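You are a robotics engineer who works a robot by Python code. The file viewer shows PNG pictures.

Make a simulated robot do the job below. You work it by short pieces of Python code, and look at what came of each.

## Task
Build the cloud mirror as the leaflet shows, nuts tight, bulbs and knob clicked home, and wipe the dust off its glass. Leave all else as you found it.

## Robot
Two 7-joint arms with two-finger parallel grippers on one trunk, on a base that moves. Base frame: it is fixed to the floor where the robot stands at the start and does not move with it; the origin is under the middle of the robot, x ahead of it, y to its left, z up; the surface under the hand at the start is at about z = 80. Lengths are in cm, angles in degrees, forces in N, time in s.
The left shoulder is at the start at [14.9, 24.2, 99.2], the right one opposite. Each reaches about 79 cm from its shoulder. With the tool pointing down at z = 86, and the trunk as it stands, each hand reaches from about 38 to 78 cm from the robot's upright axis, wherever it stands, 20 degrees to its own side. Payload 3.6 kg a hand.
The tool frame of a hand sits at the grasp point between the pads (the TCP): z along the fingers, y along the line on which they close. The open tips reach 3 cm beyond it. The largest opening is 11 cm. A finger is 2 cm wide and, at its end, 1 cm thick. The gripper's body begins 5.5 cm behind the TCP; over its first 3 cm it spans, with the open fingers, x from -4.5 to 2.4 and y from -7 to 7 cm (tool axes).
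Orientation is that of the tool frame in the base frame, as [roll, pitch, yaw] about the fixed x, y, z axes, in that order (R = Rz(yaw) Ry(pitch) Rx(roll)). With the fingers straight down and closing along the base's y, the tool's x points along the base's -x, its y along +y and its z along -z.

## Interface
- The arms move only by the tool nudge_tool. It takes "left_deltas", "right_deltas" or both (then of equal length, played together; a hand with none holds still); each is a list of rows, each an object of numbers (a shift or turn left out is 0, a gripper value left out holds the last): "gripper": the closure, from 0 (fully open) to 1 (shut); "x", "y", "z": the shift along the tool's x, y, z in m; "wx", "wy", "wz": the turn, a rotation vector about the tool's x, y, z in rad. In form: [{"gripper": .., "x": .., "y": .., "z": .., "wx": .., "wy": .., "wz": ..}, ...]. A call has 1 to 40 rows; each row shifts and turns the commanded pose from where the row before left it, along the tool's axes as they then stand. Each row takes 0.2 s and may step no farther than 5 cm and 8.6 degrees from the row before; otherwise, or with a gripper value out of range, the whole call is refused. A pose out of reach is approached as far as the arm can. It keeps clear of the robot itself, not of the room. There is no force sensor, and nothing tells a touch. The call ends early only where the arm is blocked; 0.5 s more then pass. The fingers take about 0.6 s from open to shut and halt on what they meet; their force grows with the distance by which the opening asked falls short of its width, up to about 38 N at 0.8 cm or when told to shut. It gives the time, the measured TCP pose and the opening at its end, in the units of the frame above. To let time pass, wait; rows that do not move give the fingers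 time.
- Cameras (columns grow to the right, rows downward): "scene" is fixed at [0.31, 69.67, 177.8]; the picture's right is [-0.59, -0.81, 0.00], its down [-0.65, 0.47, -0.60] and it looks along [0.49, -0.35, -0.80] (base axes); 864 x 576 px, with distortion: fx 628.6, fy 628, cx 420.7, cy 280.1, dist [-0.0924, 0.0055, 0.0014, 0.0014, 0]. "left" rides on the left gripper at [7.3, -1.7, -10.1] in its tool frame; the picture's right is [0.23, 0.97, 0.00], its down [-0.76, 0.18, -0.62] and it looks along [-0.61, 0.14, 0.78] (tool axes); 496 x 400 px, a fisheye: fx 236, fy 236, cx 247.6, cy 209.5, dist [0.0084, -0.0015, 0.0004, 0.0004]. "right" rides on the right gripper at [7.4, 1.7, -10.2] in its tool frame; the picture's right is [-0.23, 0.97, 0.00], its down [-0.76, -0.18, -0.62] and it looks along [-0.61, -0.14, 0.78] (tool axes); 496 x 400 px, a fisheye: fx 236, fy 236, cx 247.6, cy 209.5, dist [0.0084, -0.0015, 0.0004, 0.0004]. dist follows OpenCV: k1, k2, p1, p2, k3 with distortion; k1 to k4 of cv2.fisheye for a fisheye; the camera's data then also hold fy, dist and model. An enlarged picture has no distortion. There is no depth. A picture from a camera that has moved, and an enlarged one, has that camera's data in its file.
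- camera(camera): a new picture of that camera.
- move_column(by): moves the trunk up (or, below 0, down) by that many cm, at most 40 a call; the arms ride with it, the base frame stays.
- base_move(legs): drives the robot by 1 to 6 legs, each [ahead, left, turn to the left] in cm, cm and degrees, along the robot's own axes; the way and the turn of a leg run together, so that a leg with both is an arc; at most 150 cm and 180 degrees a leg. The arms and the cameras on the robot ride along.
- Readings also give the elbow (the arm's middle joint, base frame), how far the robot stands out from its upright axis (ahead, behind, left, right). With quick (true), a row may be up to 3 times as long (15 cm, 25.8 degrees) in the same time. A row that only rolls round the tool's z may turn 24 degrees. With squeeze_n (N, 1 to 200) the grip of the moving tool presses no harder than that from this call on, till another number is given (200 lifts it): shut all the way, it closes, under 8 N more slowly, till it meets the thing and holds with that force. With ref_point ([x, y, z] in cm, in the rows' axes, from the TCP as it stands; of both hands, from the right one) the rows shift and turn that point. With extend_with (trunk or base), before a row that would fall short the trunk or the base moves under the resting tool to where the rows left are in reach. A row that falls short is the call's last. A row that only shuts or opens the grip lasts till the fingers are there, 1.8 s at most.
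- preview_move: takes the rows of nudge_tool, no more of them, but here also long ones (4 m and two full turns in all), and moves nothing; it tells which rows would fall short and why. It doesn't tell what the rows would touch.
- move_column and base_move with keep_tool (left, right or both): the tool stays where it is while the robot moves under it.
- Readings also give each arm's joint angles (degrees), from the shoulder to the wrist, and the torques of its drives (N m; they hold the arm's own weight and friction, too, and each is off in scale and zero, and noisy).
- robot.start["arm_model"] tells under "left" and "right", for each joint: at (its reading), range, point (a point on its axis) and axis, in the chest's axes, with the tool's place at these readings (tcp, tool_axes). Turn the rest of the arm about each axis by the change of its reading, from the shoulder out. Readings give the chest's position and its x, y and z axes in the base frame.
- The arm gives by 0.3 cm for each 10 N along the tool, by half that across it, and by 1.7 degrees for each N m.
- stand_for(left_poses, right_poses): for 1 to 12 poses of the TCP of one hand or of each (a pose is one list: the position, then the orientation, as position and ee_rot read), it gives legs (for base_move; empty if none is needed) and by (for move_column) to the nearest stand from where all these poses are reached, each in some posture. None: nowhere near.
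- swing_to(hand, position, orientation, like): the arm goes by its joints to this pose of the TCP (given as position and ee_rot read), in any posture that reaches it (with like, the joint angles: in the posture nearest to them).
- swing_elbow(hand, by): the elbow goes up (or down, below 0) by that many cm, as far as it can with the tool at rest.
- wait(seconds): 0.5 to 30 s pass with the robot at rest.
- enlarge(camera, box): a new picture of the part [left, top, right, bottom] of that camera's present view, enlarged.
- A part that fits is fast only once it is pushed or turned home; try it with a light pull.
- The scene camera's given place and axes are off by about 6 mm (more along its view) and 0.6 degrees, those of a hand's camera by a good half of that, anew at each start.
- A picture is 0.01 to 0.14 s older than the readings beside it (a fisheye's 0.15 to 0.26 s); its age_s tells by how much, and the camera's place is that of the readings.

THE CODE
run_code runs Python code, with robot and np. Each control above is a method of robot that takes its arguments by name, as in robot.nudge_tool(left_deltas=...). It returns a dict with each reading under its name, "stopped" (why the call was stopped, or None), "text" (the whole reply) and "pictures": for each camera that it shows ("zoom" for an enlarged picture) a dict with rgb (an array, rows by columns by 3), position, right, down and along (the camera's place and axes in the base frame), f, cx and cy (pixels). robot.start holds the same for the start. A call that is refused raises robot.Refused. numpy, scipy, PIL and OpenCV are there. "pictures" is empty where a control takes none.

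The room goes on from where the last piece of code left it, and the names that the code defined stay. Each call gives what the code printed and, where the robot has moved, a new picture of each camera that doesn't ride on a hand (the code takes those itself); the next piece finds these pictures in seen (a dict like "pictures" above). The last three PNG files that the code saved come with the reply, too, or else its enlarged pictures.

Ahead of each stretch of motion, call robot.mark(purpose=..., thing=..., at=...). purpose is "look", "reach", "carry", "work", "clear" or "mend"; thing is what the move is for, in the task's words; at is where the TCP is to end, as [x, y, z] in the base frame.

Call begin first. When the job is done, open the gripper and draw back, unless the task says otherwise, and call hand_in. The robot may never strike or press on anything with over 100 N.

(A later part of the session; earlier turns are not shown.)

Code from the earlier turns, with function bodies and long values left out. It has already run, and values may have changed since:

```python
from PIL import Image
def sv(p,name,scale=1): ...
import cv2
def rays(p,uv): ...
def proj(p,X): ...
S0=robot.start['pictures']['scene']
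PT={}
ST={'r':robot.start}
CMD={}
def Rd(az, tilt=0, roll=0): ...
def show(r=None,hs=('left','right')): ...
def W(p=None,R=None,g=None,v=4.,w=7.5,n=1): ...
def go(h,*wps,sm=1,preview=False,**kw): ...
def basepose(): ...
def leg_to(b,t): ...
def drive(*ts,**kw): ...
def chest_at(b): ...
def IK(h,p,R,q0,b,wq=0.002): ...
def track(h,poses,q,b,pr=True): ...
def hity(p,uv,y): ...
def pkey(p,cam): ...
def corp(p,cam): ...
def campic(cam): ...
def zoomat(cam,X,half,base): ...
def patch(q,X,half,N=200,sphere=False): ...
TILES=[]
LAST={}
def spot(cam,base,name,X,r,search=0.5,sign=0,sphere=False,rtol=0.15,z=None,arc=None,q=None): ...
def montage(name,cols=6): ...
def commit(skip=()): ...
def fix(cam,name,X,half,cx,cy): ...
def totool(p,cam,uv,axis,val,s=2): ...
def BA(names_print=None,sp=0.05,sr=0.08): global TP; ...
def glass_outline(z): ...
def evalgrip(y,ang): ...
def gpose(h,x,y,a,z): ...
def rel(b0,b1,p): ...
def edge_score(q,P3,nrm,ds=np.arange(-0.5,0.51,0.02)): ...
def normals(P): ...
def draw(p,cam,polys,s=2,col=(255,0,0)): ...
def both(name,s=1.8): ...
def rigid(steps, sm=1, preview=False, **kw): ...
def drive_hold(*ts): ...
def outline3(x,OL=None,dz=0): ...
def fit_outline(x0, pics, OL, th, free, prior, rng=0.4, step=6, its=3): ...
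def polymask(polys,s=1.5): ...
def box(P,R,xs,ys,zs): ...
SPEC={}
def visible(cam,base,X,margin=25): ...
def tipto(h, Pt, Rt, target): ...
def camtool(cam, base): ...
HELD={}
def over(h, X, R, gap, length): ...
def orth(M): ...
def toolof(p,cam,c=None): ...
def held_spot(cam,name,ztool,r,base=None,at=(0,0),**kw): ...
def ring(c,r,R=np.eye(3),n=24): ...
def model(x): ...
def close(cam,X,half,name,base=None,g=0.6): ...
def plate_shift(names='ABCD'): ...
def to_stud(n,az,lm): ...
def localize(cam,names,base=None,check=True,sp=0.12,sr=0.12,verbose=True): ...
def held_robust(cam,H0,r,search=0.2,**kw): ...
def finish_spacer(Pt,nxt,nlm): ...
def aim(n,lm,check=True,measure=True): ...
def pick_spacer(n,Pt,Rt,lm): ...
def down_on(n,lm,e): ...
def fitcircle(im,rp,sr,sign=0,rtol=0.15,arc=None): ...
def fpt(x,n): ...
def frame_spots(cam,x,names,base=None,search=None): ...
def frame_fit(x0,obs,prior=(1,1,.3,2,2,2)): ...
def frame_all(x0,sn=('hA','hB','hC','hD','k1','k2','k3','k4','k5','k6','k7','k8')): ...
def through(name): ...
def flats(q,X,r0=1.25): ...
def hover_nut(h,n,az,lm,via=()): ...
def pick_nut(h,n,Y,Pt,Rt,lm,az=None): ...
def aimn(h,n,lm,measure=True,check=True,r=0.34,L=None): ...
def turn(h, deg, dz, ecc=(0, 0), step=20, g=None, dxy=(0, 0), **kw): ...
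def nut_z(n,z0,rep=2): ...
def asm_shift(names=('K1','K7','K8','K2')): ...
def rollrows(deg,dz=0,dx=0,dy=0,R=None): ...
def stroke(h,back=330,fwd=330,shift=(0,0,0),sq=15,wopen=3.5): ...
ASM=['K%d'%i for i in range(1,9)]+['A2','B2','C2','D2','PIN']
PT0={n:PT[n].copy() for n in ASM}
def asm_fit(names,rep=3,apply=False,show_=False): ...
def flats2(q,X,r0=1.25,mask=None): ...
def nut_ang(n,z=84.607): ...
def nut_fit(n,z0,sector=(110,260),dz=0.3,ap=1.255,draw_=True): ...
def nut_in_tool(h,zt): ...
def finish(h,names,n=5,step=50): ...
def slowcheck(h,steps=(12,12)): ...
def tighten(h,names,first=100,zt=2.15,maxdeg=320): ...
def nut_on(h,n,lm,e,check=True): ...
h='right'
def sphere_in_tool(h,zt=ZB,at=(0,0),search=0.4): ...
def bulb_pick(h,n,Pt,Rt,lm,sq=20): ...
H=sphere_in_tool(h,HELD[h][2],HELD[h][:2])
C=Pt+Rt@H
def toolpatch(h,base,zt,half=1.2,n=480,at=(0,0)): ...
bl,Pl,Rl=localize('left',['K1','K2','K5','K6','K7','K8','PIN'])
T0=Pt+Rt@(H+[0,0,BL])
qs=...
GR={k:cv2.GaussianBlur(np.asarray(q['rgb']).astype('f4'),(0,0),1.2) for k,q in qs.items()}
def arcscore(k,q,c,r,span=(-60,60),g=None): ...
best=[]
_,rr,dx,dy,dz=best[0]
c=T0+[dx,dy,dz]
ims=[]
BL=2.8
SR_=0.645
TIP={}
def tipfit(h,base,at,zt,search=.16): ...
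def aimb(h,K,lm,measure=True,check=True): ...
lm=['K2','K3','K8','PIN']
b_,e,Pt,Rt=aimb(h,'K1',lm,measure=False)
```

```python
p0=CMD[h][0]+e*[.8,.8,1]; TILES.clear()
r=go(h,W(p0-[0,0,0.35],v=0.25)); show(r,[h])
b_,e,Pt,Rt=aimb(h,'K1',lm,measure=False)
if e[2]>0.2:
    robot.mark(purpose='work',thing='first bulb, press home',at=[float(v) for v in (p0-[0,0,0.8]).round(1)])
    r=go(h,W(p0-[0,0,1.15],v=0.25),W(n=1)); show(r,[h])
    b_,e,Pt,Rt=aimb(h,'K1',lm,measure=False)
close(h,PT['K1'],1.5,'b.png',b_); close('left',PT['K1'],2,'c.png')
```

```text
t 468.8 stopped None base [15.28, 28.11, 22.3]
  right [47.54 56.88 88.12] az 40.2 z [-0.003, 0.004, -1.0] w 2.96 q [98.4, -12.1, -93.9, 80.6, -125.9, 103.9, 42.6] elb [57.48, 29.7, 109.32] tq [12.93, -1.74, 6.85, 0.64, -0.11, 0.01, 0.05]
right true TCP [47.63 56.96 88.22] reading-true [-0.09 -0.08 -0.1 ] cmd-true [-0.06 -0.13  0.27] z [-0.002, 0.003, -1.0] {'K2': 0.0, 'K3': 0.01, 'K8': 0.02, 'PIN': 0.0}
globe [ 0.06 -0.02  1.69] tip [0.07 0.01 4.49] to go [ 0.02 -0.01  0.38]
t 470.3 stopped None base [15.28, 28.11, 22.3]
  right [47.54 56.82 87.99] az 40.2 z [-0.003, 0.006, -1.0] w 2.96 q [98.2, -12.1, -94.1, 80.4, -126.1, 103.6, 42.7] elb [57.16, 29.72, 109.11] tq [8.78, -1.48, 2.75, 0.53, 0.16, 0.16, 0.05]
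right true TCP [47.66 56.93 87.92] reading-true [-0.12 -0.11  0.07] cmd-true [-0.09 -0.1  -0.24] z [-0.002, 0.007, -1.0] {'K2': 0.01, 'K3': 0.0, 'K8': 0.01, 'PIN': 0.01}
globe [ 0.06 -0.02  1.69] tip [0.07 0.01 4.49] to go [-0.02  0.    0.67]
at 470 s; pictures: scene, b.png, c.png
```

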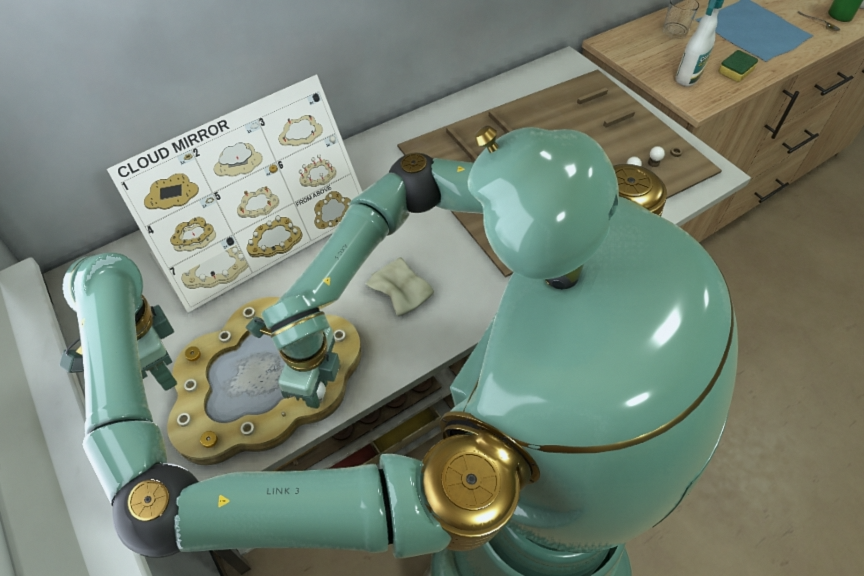

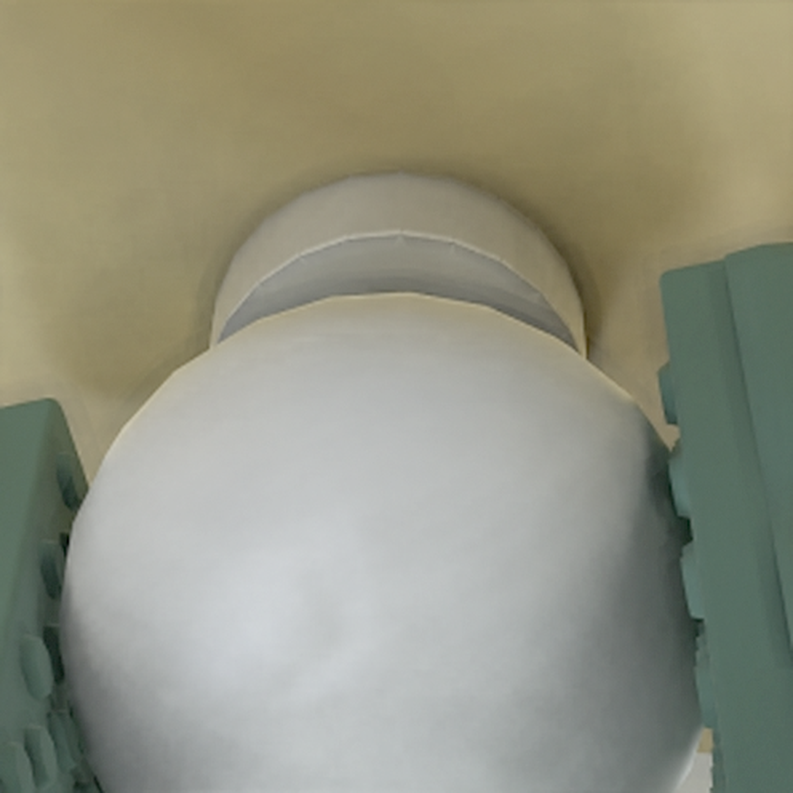

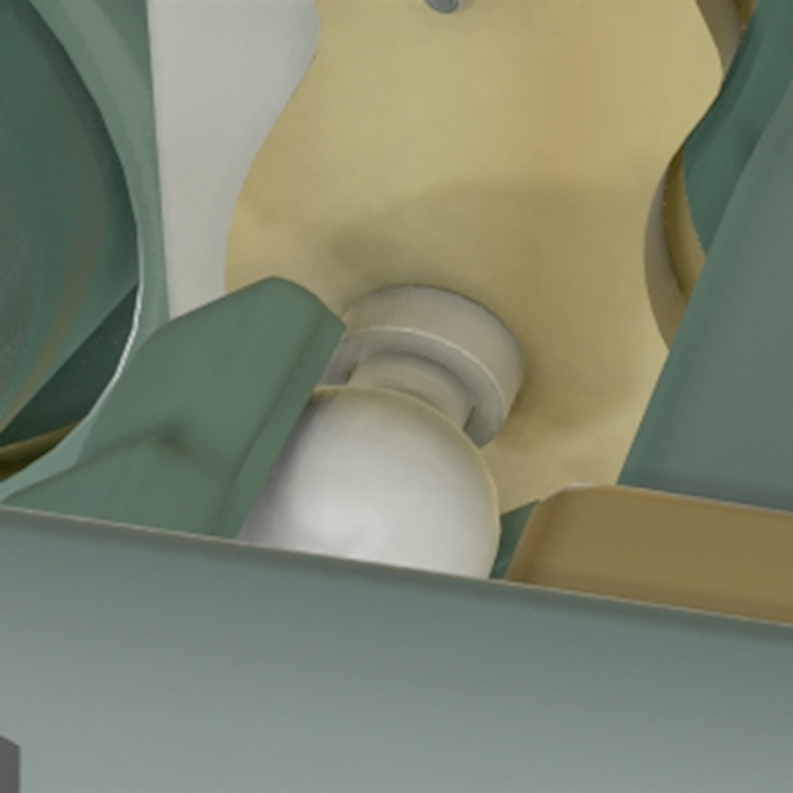

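```python
r=go(h,W(p0-[0,0,1.55],v=0.2),W(n=1)); show(r,[h])
b_,e,Pt,Rt=aimb(h,'K1',lm,measure=False); TILES.clear()
close(h,PT['K1'],1.5,'b.png',b_); close('left',PT['K1'],2,'c.png')
```

```text
t 471.4 stopped None base [15.28, 28.11, 22.3]
  right [47.5  56.97 87.82] az 40.2 z [-0.003, 0.009, -1.0] w 2.96 q [98.0, -12.1, -94.1, 80.5, -126.2, 103.4, 42.8] elb [57.49, 29.67, 109.11] tq [6.09, -1.49, 0.69, 0.5, 0.23, 0.06, -0.02]
right true TCP [47.65 56.94 87.87] reading-true [-0.15  0.03 -0.05] cmd-true [-0.08 -0.11 -0.59] z [0.0, 0.009, -1.0] {'K2': 0.0, 'K3': 0.01, 'K8': 0.01, 'PIN': 0.01}
globe [ 0.05 -0.02  1.69] tip [0.07 0.01 4.49] to go [-0.01 -0.02  0.72]
at 471 s; pictures: scene, b.png, c.png
```

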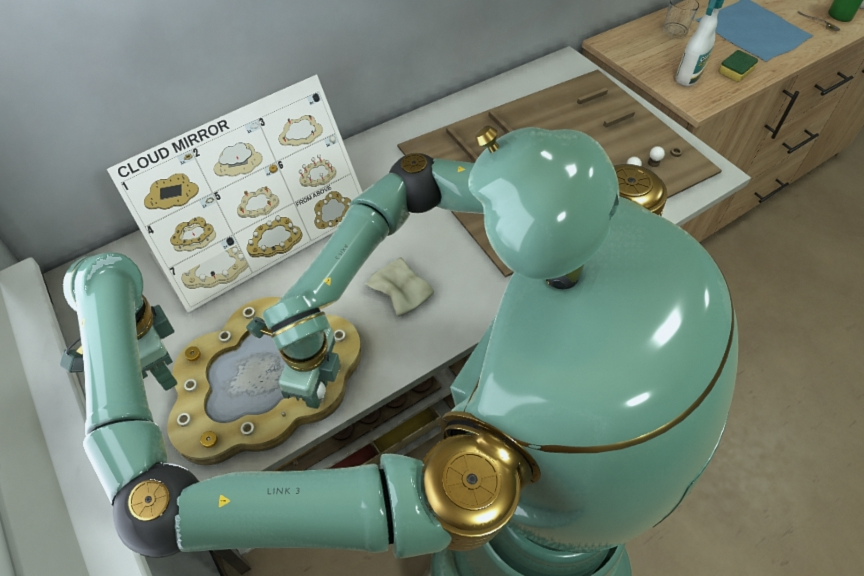

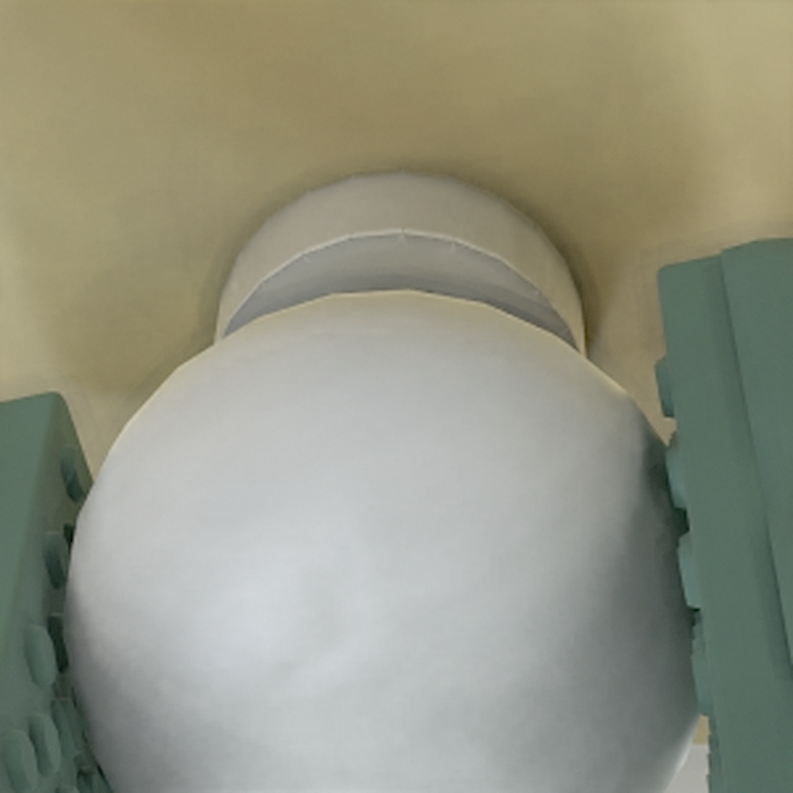

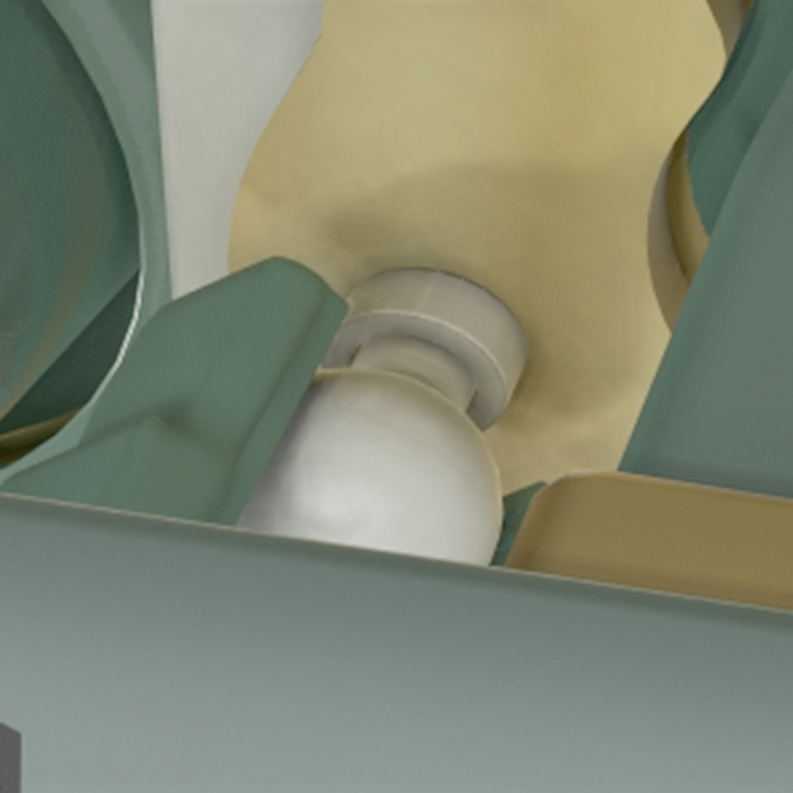

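```python
robot.mark(purpose='work',thing='first bulb, light pull',at=[float(v) for v in (p0-[0,0,0.1]).round(1)])
r=go(h,W(p0-[0,0,0.72],v=0.5))
r=go(h,W(g=0,n=2),W(p0-[0,0,0.05],v=0.25),squeeze_n=2.5); show(r,[h])
b_,e,Pt,Rt=aimb(h,'K1',lm,measure=False); TILES.clear()
close(h,PT['K1'],1.5,'b.png',b_); close('left',PT['K1'],2,'c.png')
```

```text
t 473.8 stopped None base [15.28, 28.11, 22.3]
  right [47.61 56.94 88.25] az 40.1 z [0.003, 0.005, -1.0] w 3.06 q [98.8, -12.2, -94.1, 80.7, -125.9, 103.9, 43.0] elb [57.13, 29.57, 109.71] tq [14.52, -2.86, 8.91, 0.99, 0.36, 0.22, -0.04]
right true TCP [47.7  56.91 87.96] reading-true [-0.09  0.03  0.29] cmd-true [-0.13 -0.08  0.82] z [0.003, 0.003, -1.0] {'K2': 0.03, 'K3': 0.02, 'K8': 0.02, 'PIN': 0.02}
globe [ 0.04 -0.03  1.69] tip [0.07 0.01 4.49] to go [-0.07  0.04  0.63]
at 474 s; pictures: scene, b.png, c.png
```

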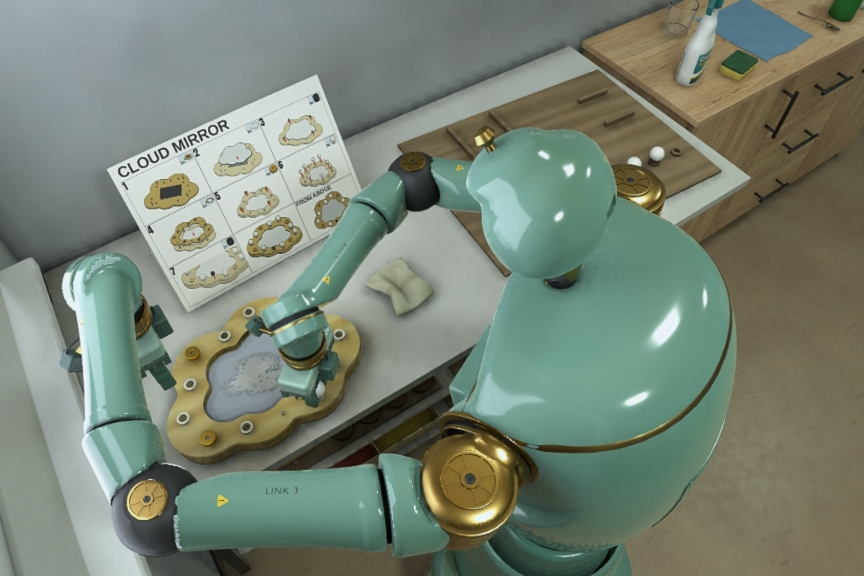

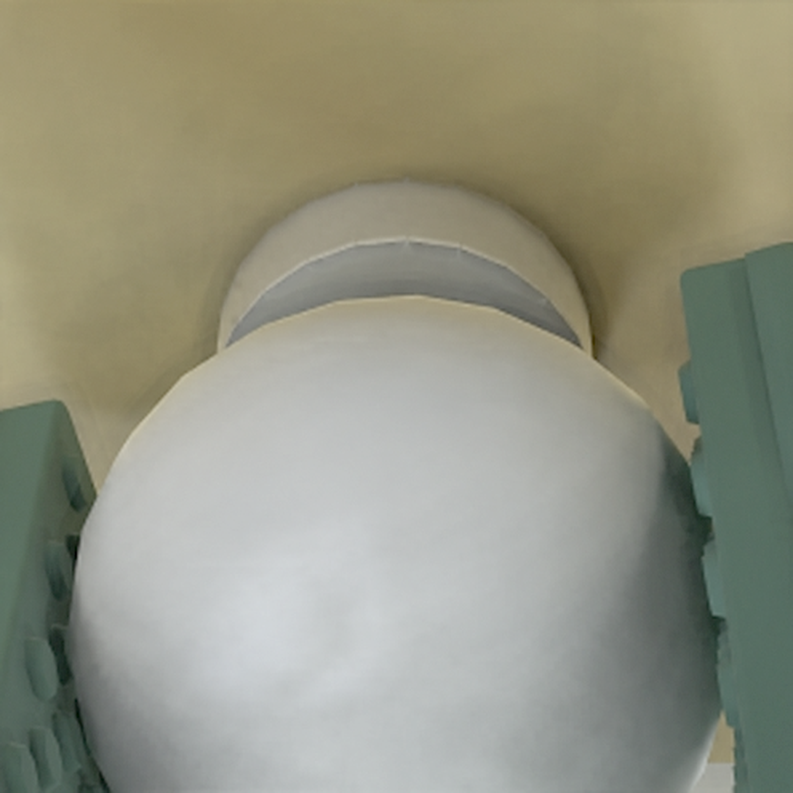

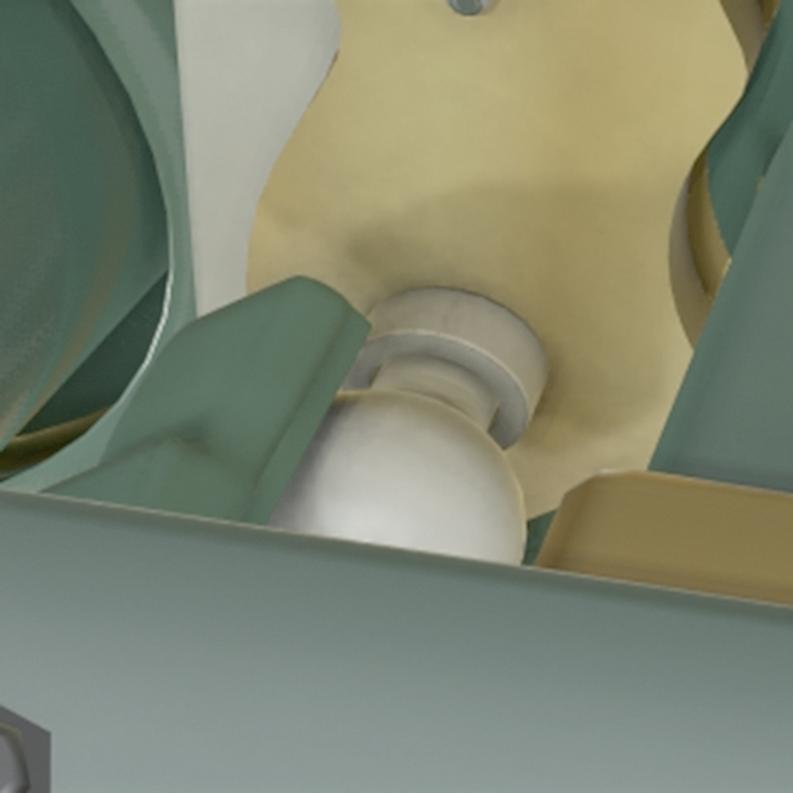

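```python
def to_bulb(h,n,az,via,lm,rel_=True):
    P=CMD[h][0]; X=PT[n]
    robot.mark(purpose='reach',thing='next bulb',at=[float(v) for v in (X+[0,0,1.8]).round(1)])
    r=go(h,*via,W(X+[0.3,1.5,9.8],Rd(az),g=4.8),W(X+[0,0,8],v=2),W(X+[0,0,5.8],v=1.5),squeeze_n=20); show(r,[h])
    b_,Pt,Rt=localize(h,lm); LAST.clear(); return b_,Pt,Rt
robot.mark(purpose='clear',thing='first bulb',at=[47.6,56.9,92])
P=CMD[h][0]
r=go(h,W(P-[0,0,0.55],v=0.25),W(n=1),W(g=4.8,n=3),W(P+[0,0,3.5],v=2)) if False else None
via=[W(P-[0,0,0.55],v=0.25),W(n=1),W(g=4.8,n=3),W(P+[0,0,3.8],v=2),W([52,48,94.5]),W([61,28,94.5]),W([63,5,94.5]),W([58,-20,94.5])]
TILES.clear()
b_,Pt,Rt=to_bulb(h,'b7',40,via,['b4','b5','b6','b7'])
s=asm_fit(['K2','K3','K4','K5','K6','K7','K8','PIN'],apply=True,rep=2)
def bulb_z(K,rep=2):
    out=[]
    for i in range(rep):
        X=np.r_[PT[K][:2],86.2]; spot('scene',S0,'x',X,1.59,sphere=True,search=.4,rtol=.03); o=LAST.pop(('scene','x')); q=corp(o[0],'scene'); d=rays(q,o[3])[0]
        if i: TILES.pop()
        t=((PT[K][:2]-q['position'][:2])@d[:2])/(d[:2]@d[:2]); Y=q['position']+t*d; out.append(np.r_[Y[2],np.linalg.norm(Y[:2]-PT[K][:2])])
    return np.mean(out,0).round(3).tolist()
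print('K1 bulb',bulb_z('K1')); montage('a.png',5)
```

```text
t 483.1 stopped None base [15.28, 28.11, 22.3]
  right [ 54.31 -34.44  88.77] az 40.2 z [-0.002, 0.0, -1.0] w 4.77 q [105.5, 126.6, -97.1, 83.1, -123.5, 103.1, -93.1] elb [28.42, -21.36, 110.19] tq [-3.01, -0.93, 6.97, 0.17, -0.04, 0.0, 0.02]
right true TCP [ 54.49 -34.33  88.96] reading-true [-0.18 -0.11 -0.19] cmd-true [-0.22 -0.08  0.42] z [0.0, 0.003, -1.0] {'b5': 0.02, 'b6': 0.01, 'b7': 0.03}
mirror dx,dy,deg [-0.16  0.12 -1.47] {'K2': [0.0, 0.01], 'K3': [0.0, 0.0], 'K4': [-0.0, 0.0], 'K5': [-0.0, 0.0], 'K6': [0.0, -0.01], 'K7': [0.01, 0.0], 'K8': [-0.01, -0.0], 'PIN': [0.01, -0.01]}
K1 bulb [86.25, 0.001]
at 483 s; pictures: scene, a.png
```

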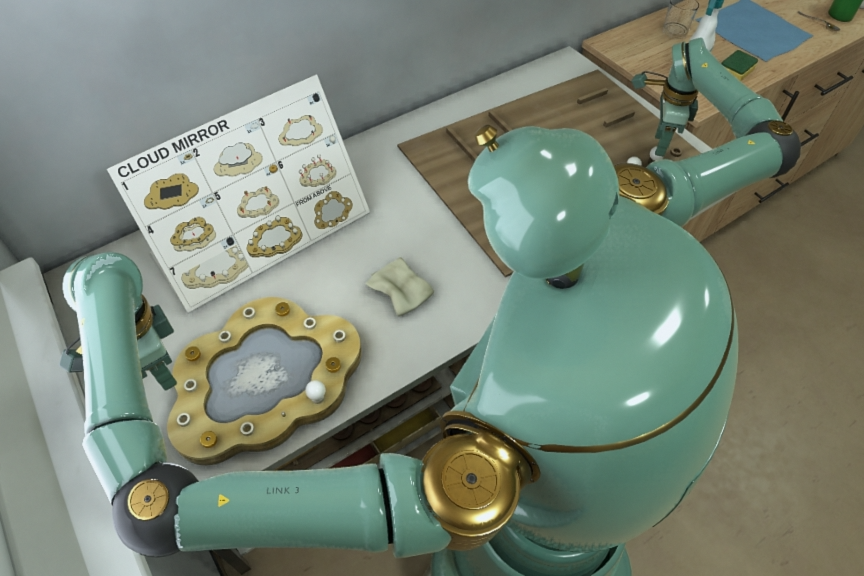

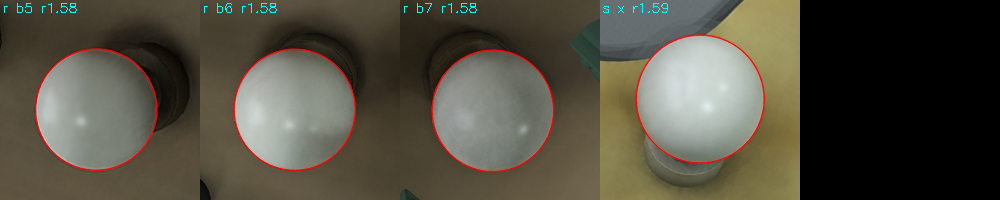

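```python
def bulb_carry(h,K,az,via,lm,name):
    P=CMD[h][0]; RK=Rd(az); tgt=over(h,PT[K],RK,1.6,BL); d=np.array(via[-1]['p'])-tgt; d[2]=0; d=d/np.linalg.norm(d)
    robot.mark(purpose='carry',thing=name,at=[float(v) for v in (tgt-[0,0,2.3]).round(1)])
    r=go(h,W(P+[0,0,2.2],v=1.1),W(P+[0.5,2,8.5],v=3),*via,W(np.r_[(tgt+2*d)[:2],94.3],RK),W(tgt+[0,0,1.5],v=2),W(tgt,v=1.2)); show(r,[h])
    return aimb(h,K,lm+[K])
def bulb_in(h,K,lm,e,name,check=True):
    r=go(h,W(CMD[h][0]+e*[.9,.9,1]+[0,0,0.33],v=0.5))
    b_,e,Pt,Rt=aimb(h,K,lm,measure=False,check=check)
    if np.hypot(*e[:2])>0.13: print('aim again'); return b_,e,None
    p0=CMD[h][0]+e*[.8,.8,1]
    r=go(h,W(p0-[0,0,0.35],v=0.25))
    b_,e,Pt,Rt=aimb(h,K,lm,measure=False,check=check)
    if e[2]<0.2: print('not entered'); return b_,e,p0
    return press_pull(h,K,lm,CMD[h][0]+[0,0,e[2]],name,check)
def press_pull(h,K,lm,p0,name,check=True):
    robot.mark(purpose='work',thing=name+', press home and pull lightly',at=[float(v) for v in (p0-[0,0,0.7]).round(1)])
    r=go(h,W(p0-[0,0,1.45],v=0.3),W(n=1)); tq0=np.array(r[h+'_joint torques']); z0=r[h+'_position'][2]
    b_,e,Pt,Rt=aimb(h,K,lm,measure=False,check=check)
    if e[2]<0.6: print('not home'); return b_,e,p0
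    r=go(h,W(p0-[0,0,0.28],v=0.4),W(n=1))
    b_,e,Pt,Rt=aimb(h,K,lm,measure=False,check=check); print('PULL: depth',round(e[2],2),'reading rose',round(r[h+'_position'][2]-z0,2),'tq',r[h+'_joint torques'],'pressing',tq0)
    return b_,e,p0
TILES.clear()
b_=bulb_pick(h,'b7',Pt,Rt,['b4','b5','b6'])
lm=['K4','K5','K6','K2','K7']
if 2.8<ST['r'][h+'_grip_width']<3.15:
    b_,e,Pt,Rt=bulb_carry(h,'K3',40,[W([58,-16,94.5]),W([63,5,94.5]),W([63,28,94.5])],lm,'second bulb')
montage('a.png',7); sv(b_,'b.png',1.5)
```

```text
right true TCP [ 54.21 -34.34  85.3 ] reading-true [-0.13 -0.1   0.05] cmd-true [-0.18 -0.15  0.51] z [-0.0, 0.003, -1.0] {'b5': 0.02, 'b6': 0.01}
before closing: by place [-0.01  0.09  1.71] seen [0.03 0.05 1.71]
right true TCP [ 54.24 -34.4   85.28] reading-true [-0.12 -0.03  0.05] cmd-true [-0.21 -0.1   0.53] z [-0.003, 0.0, -1.0] {'b5': 0.01, 'b6': 0.01}
w 2.96 held [ 0.02 -0.01  1.69] by place [0.01 0.03 1.69]
t 494.8 stopped None base [15.28, 28.11, 22.3]
  right [60.96 50.85 89.72] az 40.2 z [-0.005, 0.0, -1.0] w 2.96 q [101.6, 4.4, -94.0, 80.0, -122.3, 103.5, 25.6] elb [62.03, 21.78, 110.94] tq [15.19, -1.0, 6.74, -0.49, -0.02, -0.03, -0.04]
right true TCP [60.89 50.82 89.77] reading-true [ 0.07  0.03 -0.05] cmd-true [-0.   -0.1   0.44] z [-0.002, 0.002, -1.0] {'K2': 0.01, 'K3': 0.0}
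globe [ 0.03 -0.01  1.69] tip [0.06 0.01 4.49] to go [-0.04 -0.12 -1.16]
at 495 s; pictures: scene, a.png, b.png
```

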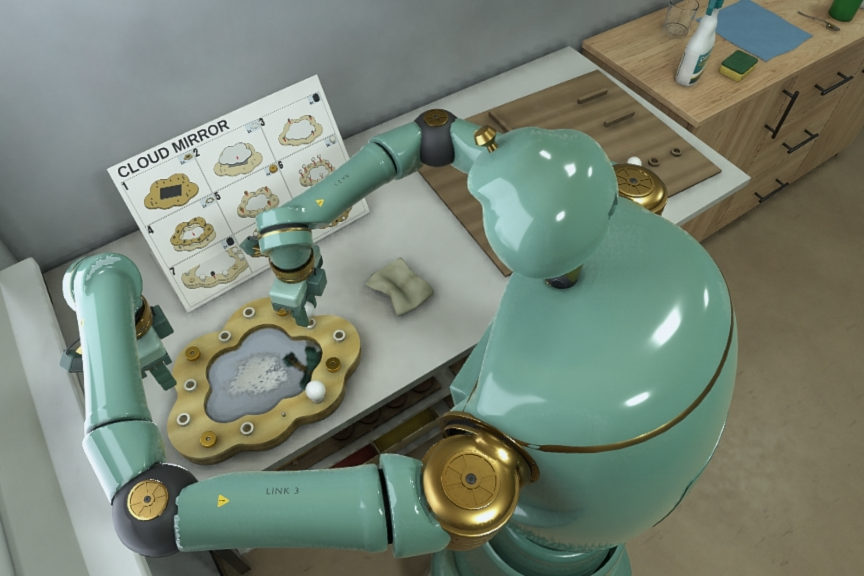

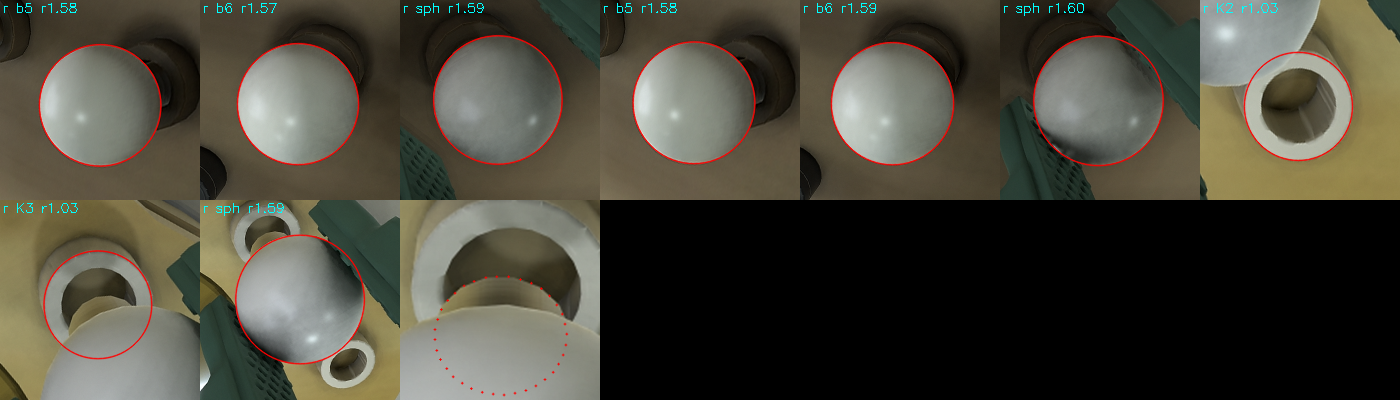

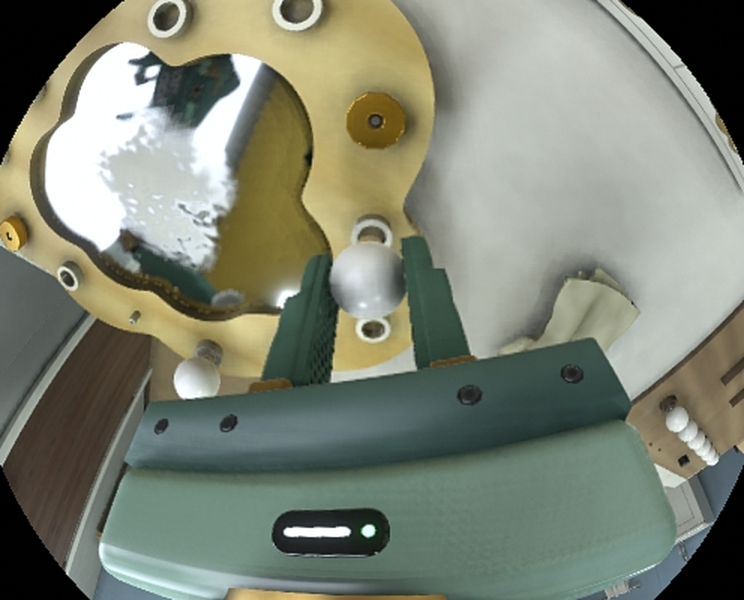

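```python
def addlm(n,src,z,spec):
    PT0[n]=np.r_[PT0[src][:2],z]; PT[n]=np.r_[PT[src][:2],z]; SPEC[n]=spec
    if n not in ASM: ASM.append(n)
for c in 'ABCD': addlm('N'+c,c+'2',84.58,dict(r=0.34,rtol=.05,search=.35))
for i in range(1,9): addlm('L%d'%i,'K%d'%i,86.25,dict(r=1.59,sphere=True,rtol=.03,search=.5))
TILES.clear(); lm=['K2','K8','NB','L1']
b_,e,Pt,Rt=aimb(h,'K3',lm+['K3'],check=False)
montage('a.png',7)
b_,e,p0=bulb_in(h,'K3',['K8','NB','L1'],e,'second bulb',check=False); TILES.clear()
close(h,PT['K3'],1.5,'b.png',b_)
```

```text
right true TCP [60.92 50.83 89.8 ] reading-true [ 0.04  0.02 -0.08] cmd-true [-0.03 -0.11  0.4 ] z [-0.002, 0.002, -1.0] {'K2': 0.01, 'K8': 0.01, 'NB': 0.02, 'L1': 0.02, 'K3': 0.01}
globe [ 0.03 -0.01  1.69] tip [0.06 0.01 4.49] to go [-0.06 -0.13 -1.2 ]
right true TCP [60.96 50.73 88.88] reading-true [-0.07 -0.09  0.03] cmd-true [-0.13 -0.13  0.45] z [-0.004, 0.001, -1.0] {'K8': 0.02, 'NB': 0.0, 'L1': 0.0}
globe [ 0.05 -0.    1.69] tip [0.06 0.01 4.49] to go [-0.09 -0.03 -0.28]
right true TCP [60.84 50.69 88.4 ] reading-true [-0.06  0.02 -0.09] cmd-true [-0.08 -0.11  0.31] z [-0.003, 0.003, -1.0] {'K8': 0.01, 'NB': 0.02, 'L1': 0.02}
globe [ 0.05 -0.    1.69] tip [0.06 0.01 4.49] to go [0.03 0.01 0.21]
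right true TCP [60.88 50.7  87.9 ] reading-true [ 0.02 -0.11  0.04] cmd-true [-0.12 -0.12 -0.43] z [-0.0, 0.004, -1.0] {'K8': 0.02, 'NB': 0.01, 'L1': 0.01}
globe [ 0.04 -0.    1.69] tip [0.06 0.01 4.49] to go [-0.03 -0.01  0.71]
right true TCP [60.89 50.71 87.92] reading-true [-0.03 -0.13  0.04] cmd-true [-0.12 -0.13  0.71] z [-0.002, 0.002, -1.0] {'K8': 0.03, 'NB': 0.02, 'L1': 0.01}
globe [ 0.04 -0.01  1.69] tip [0.06 0.01 4.49] to go [-0.03 -0.01  0.68]
PULL: depth 0.68 reading rose 0.02 tq [17.29, -1.91, 8.64, 0.13, 0.15, 0.09, -0.07] pressing [ 7.55 -1.02  1.78  0.81  0.26  0.02  0.05]
at 500 s; pictures: scene, a.png, b.png
```

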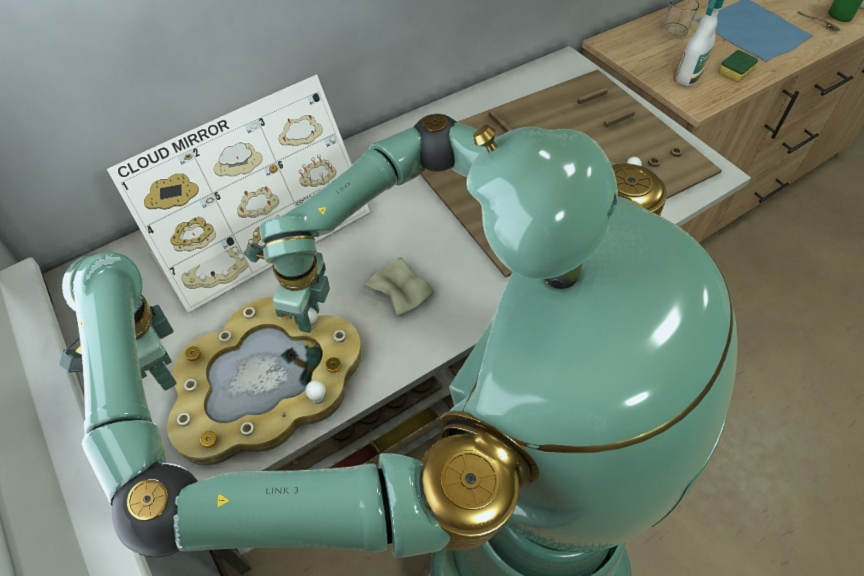

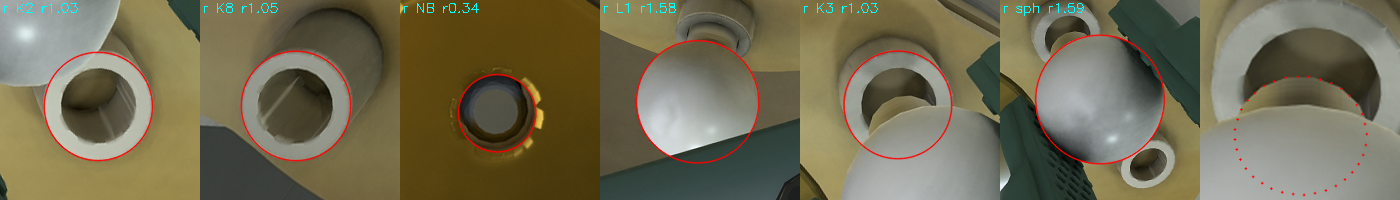

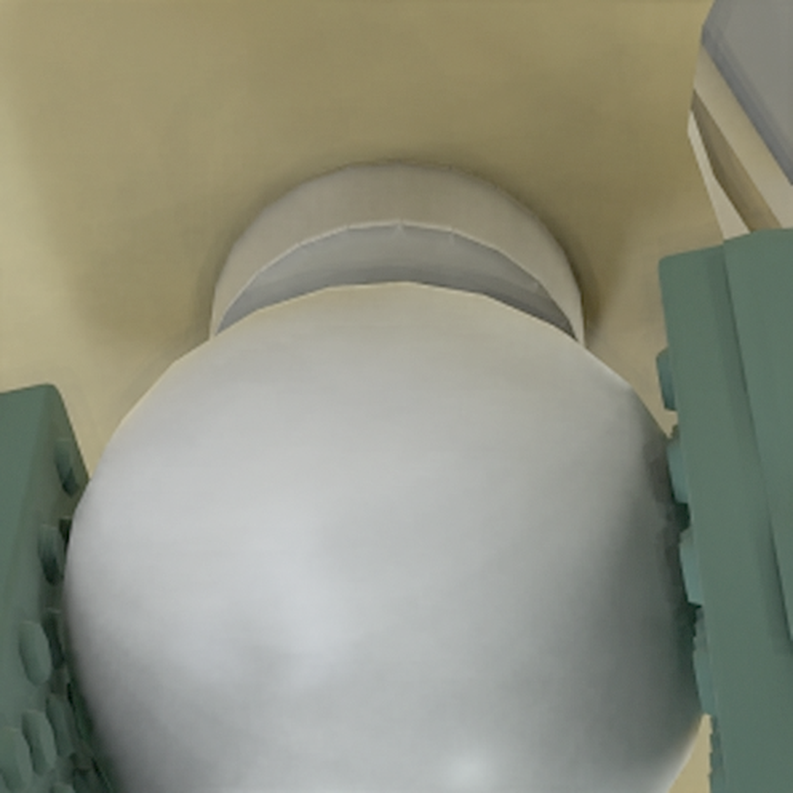

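```python
def leave(h): 
    P=CMD[h][0]; return [W(g=4.8,n=3),W(P+[0,0,3.8],v=2)]
robot.mark(purpose='clear',thing='second bulb',at=[60.8,50.6,92.5]); TILES.clear()
b_,Pt,Rt=to_bulb(h,'b6',40,leave(h)+[W([61.5,44,94.5]),W([63,28,94.5]),W([63,5,94.5]),W([58.5,-15,94.5])],['b3','b4','b5','b6'])
s=asm_fit(['K2','K4','K5','K6','K7','K8','PIN'],apply=True,rep=2); print('K3 bulb',bulb_z('K3'))
b_=bulb_pick(h,'b6',Pt,Rt,['b3','b4','b5'])
lm=['L3','L1','K8','NA','NB','PIN','K4','K5']
if 2.8<ST['r'][h+'_grip_width']<3.15:
    b_,e,Pt,Rt=bulb_carry(h,'K2',40,[W([59,-12,94.5]),W([63,5,94.5]),W([62,28,94.5])],lm,'third bulb')
montage('a.png',7); sv(b_,'b.png',1.5)
```

```text
t 507.7 stopped None base [15.28, 28.11, 22.3]
  right [ 55.23 -27.39  88.87] az 40.0 z [-0.002, 0.0, -1.0] w 4.76 q [107.9, 129.8, -97.2, 100.1, -127.7, 106.3, -80.7] elb [26.97, -21.1, 109.32] tq [-2.76, -2.39, 7.09, 0.04, -0.06, 0.0, 0.01]
right true TCP [ 55.19 -27.4   88.91] reading-true [ 0.04  0.01 -0.04] cmd-true [-0.18 -0.05  0.48] z [-0.001, -0.0, -1.0] {'b4': 0.01, 'b5': 0.01, 'b6': 0.01}
mirror dx,dy,deg [-0.19  0.1  -1.65] {'K2': [0.0, 0.0], 'K4': [-0.0, -0.0], 'K5': [-0.0, 0.0], 'K6': [0.0, -0.0], 'K7': [0.01, 0.01], 'K8': [-0.01, -0.0], 'PIN': [-0.0, -0.0]}
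K3 bulb [86.238, 0.004]
right true TCP [ 54.9  -27.39  85.37] reading-true [ 0.05 -0.03 -0.04] cmd-true [-0.06 -0.1   0.5 ] z [-0.003, -0.0, -1.0] {'b4': 0.03, 'b5': 0.02}
before closing: by place [0.06 0.12 1.78] seen [0.11 0.06 1.78]
right true TCP [ 54.97 -27.38  85.31] reading-true [ 0.01 -0.02  0.05] cmd-true [-0.12 -0.11  0.56] z [-0.004, -0.002, -1.0] {'b4': 0.01, 'b5': 0.01}
w 2.94 held [0.01 0.   1.72] by place [0.01 0.08 1.72]
t 517.9 stopped None base [15.28, 28.11, 22.3]
  right [55.48 47.88 89.82] az 40.0 z [-0.004, -0.001, -1.0] w 2.94 q [102.5, 8.2, -94.2, 96.5, -122.7, 103.6, 38.3] elb [63.12, 19.98, 111.16] tq [14.06, 0.15, 7.32, -0.1, -0.11, -0.02, 0.02]
right true TCP [55.52 48.   89.92] reading-true [-0.04 -0.12 -0.1 ] cmd-true [-0.06 -0.13  0.31] z [-0.004, 0.001, -1.0] {'L3': 0.0, 'L1': 0.03, 'NA': 0.03, 'PIN': 0.02, 'K2': 0.02}
globe [0.1  0.02 1.72] tip [0.05 0.01 4.52] to go [-0.08 -0.15 -1.29]
at 518 s; pictures: scene, a.png, b.png
```

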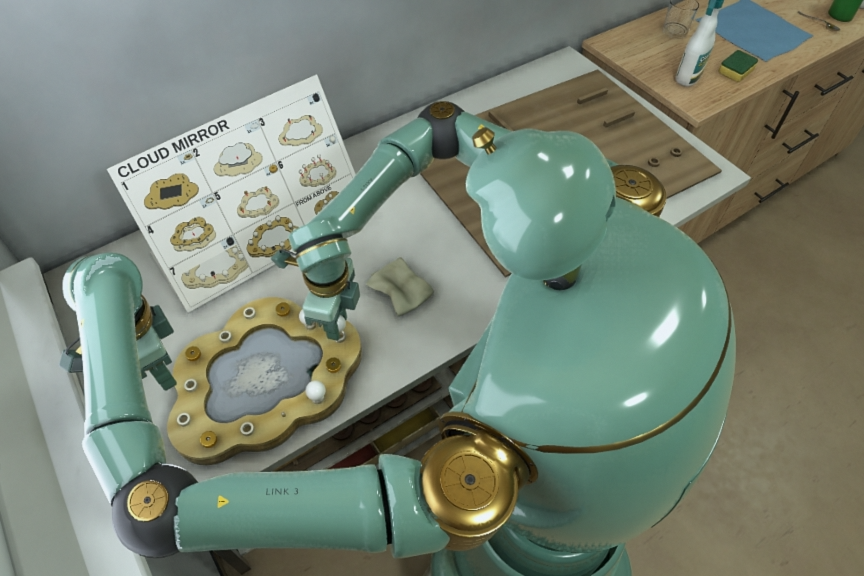

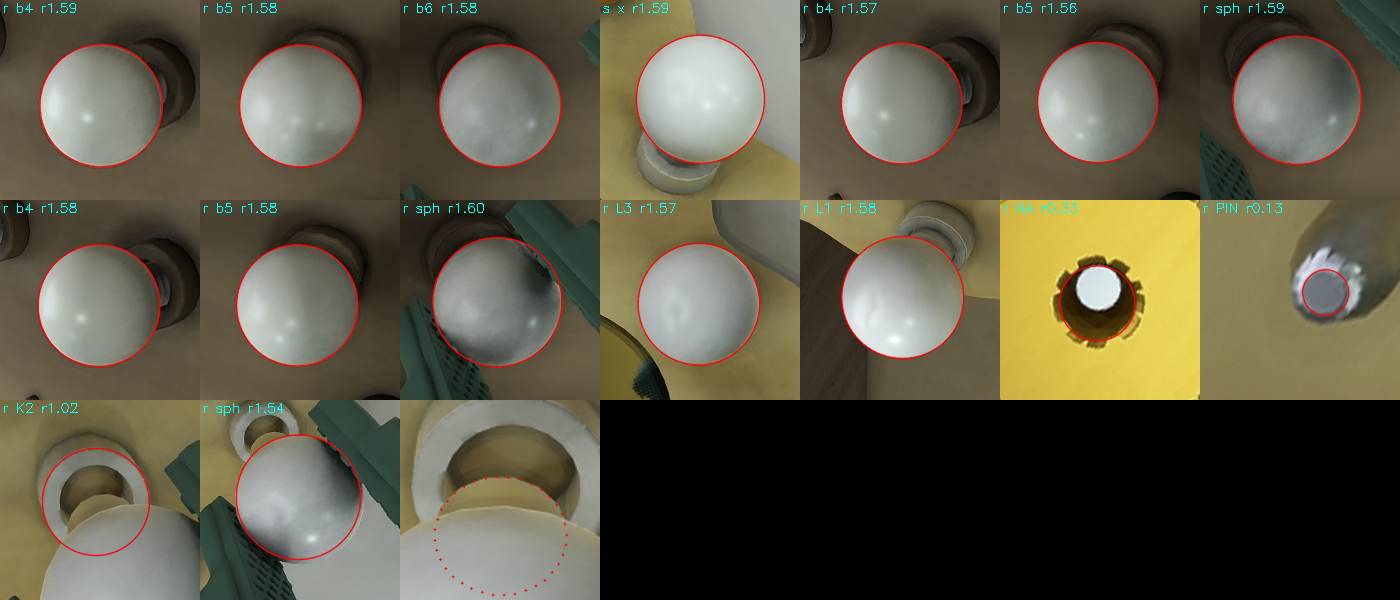

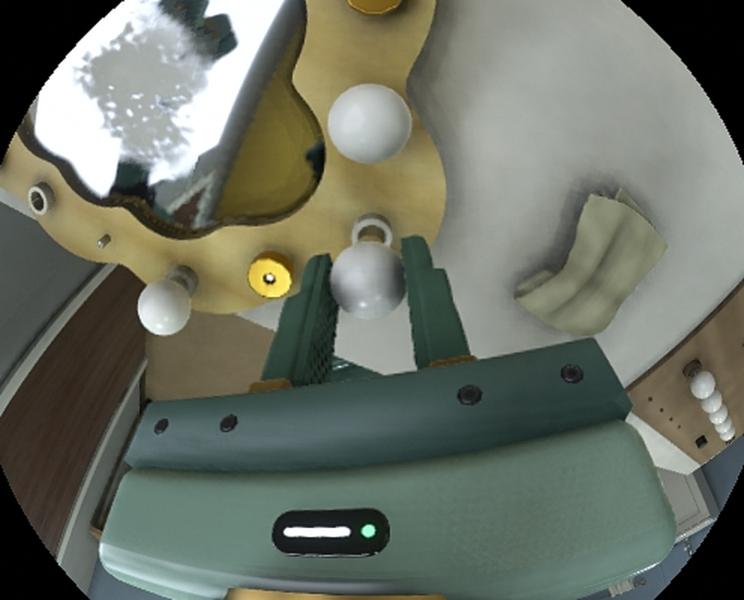

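```python
TILES.clear()
b_,e,p0=bulb_in(h,'K2',['L3','L1','NA','PIN'],e,'third bulb'); TILES.clear()
close(h,PT['K2'],1.5,'b.png',b_)
```

```text
right true TCP [55.49 47.85 88.97] reading-true [-0.09 -0.06 -0.12] cmd-true [-0.1  -0.12  0.29] z [-0.002, 0.0, -1.0] {'L3': 0.01, 'L1': 0.03, 'NA': 0.03, 'PIN': 0.01}
globe [0.09 0.   1.72] tip [0.05 0.01 4.52] to go [-0.06 -0.   -0.35]
right true TCP [55.44 47.9  88.16] reading-true [ 0.04 -0.05 -0.04] cmd-true [-0.1  -0.17  0.41] z [-0.004, 0.001, -1.0] {'L3': 0.0, 'L1': 0.03, 'NA': 0.03, 'PIN': 0.01}
globe [0.09 0.   1.72] tip [0.05 0.01 4.52] to go [ 0.   -0.05  0.47]
right true TCP [55.46 47.87 87.98] reading-true [-0.09 -0.01  0.02] cmd-true [-0.12 -0.14 -0.39] z [0.0, 0.002, -1.0] {'L3': 0.02, 'L1': 0.03, 'NA': 0.04, 'PIN': 0.0}
globe [0.08 0.   1.72] tip [0.05 0.01 4.52] to go [-0.04 -0.02  0.65]
right true TCP [55.49 47.87 88.06] reading-true [-0.07 -0.12  0.14] cmd-true [-0.15 -0.15  0.7 ] z [-0.001, -0.002, -1.0] {'L3': 0.0, 'L1': 0.01, 'NA': 0.06, 'PIN': 0.01}
globe [0.08 0.   1.72] tip [0.05 0.01 4.52] to go [-0.07 -0.01  0.57]
PULL: depth 0.57 reading rose 0.2 tq [15.49, -1.12, 8.76, 0.22, 0.24, 0.28, -0.1] pressing [ 7.92 -2.43  2.41  0.87  0.29 -0.27  0.06]
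at 523 s; pictures: scene, b.png
```

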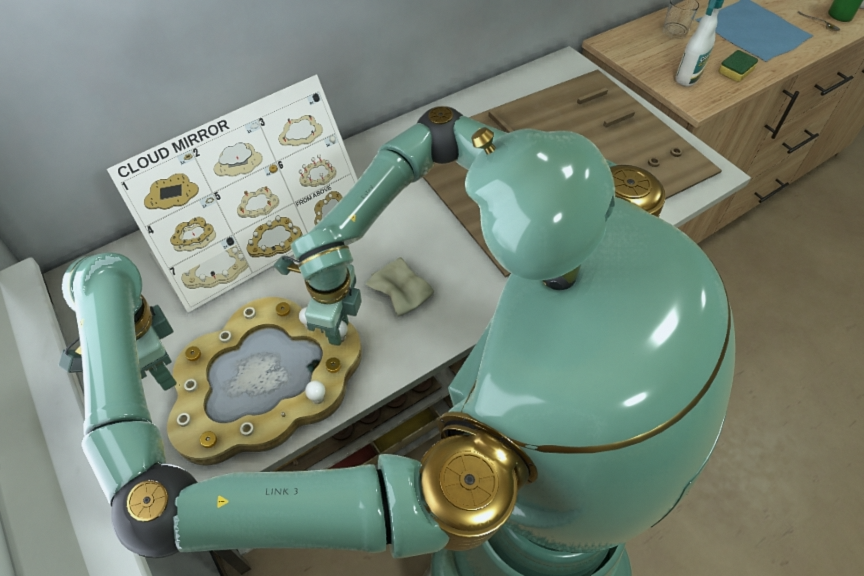

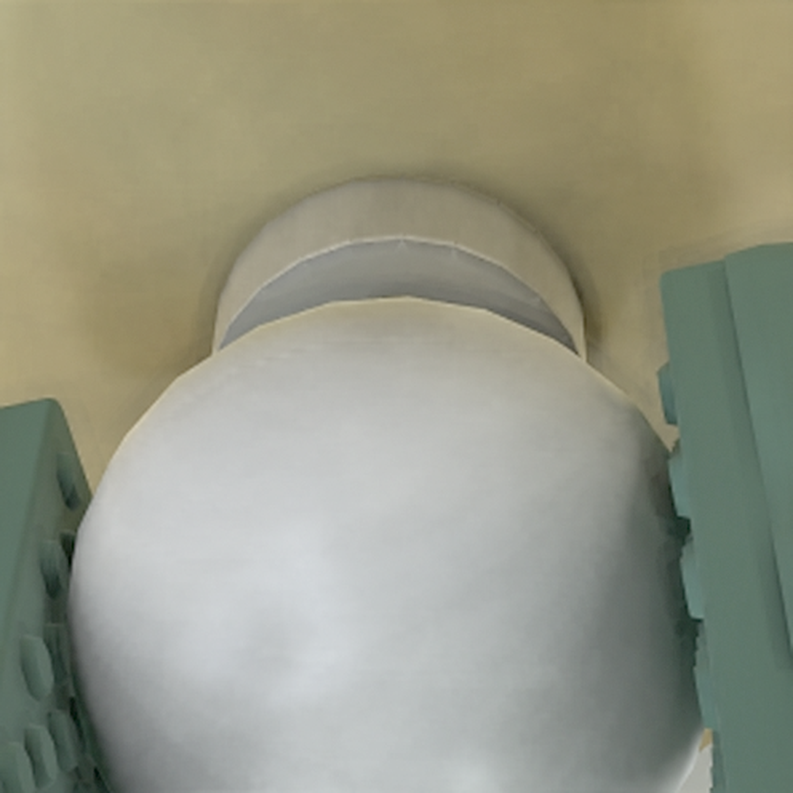

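```python
robot.mark(purpose='clear',thing='third bulb',at=[65,8,100]); TILES.clear(); P=CMD[h][0]
r=go(h,W(P-[0,0,0.12],g=4.8,n=3),W(P+[0,0,3.8],v=2),W([58,42,95.5]),W([63,27,98]),W([65,7,100],Rd(50))); show(r,[h])
s=asm_fit(['K4','K5','K6','K7','K8','PIN'],apply=True,rep=2); print('K2 bulb',bulb_z('K2'))
robot.mark(purpose='reach',thing='fourth bulb',at=[55.8,-20.5,85.4])
SL=np.array([14.6,8.2,-21.6])
r=drive(tuple(SL),keep_tool='left'); show(r); print(r['stands out'])
```

```text
t 527.6 stopped None base [15.28, 28.12, 22.3]
  right [65.06  7.03 99.47] az 50.0 z [-0.004, 0.008, -1.0] w 4.76 q [125.8, 85.7, -99.1, 125.8, -123.3, 124.3, -30.1] elb [49.86, -17.09, 112.8] tq [6.56, -5.65, 6.2, -1.22, -0.16, 0.11, 0.07]
mirror dx,dy,deg [-0.22  0.1  -1.82] {'K4': [-0.0, 0.0], 'K5': [-0.0, 0.0], 'K6': [0.0, -0.01], 'K7': [0.01, 0.01], 'K8': [-0.01, -0.0], 'PIN': [0.0, -0.0]}
K2 bulb [86.252, 0.001]
t 534.5 stopped None base [15.05, 8.69, -21.2]
  left [58.86 75.9  98.6 ] az 89.9 z [-0.0, -0.005, -1.0] w 4.59 q [114.6, 108.0, -79.8, 56.1, 124.6, -134.5, -73.2] elb [37.02, 58.57, 110.55] tq [1.8, -5.39, 4.72, 2.83, 0.28, -0.36, 0.01]
  right [ 36.17 -41.38  99.47] az 6.3 z [0.003, 0.007, -1.0] w 4.76 q [125.4, 85.5, -99.4, 125.8, -123.4, 123.7, -29.6] elb [8.54, -48.35, 113.24] tq [6.73, -5.28, 6.11, -1.02, -0.07, 0.04, 0.01]
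[47.8, 31.9, 87.9, 61.7]
at 534 s; pictures: scene, 1809_zoom.png, 1810_zoom.png, 1811_zoom.png
```

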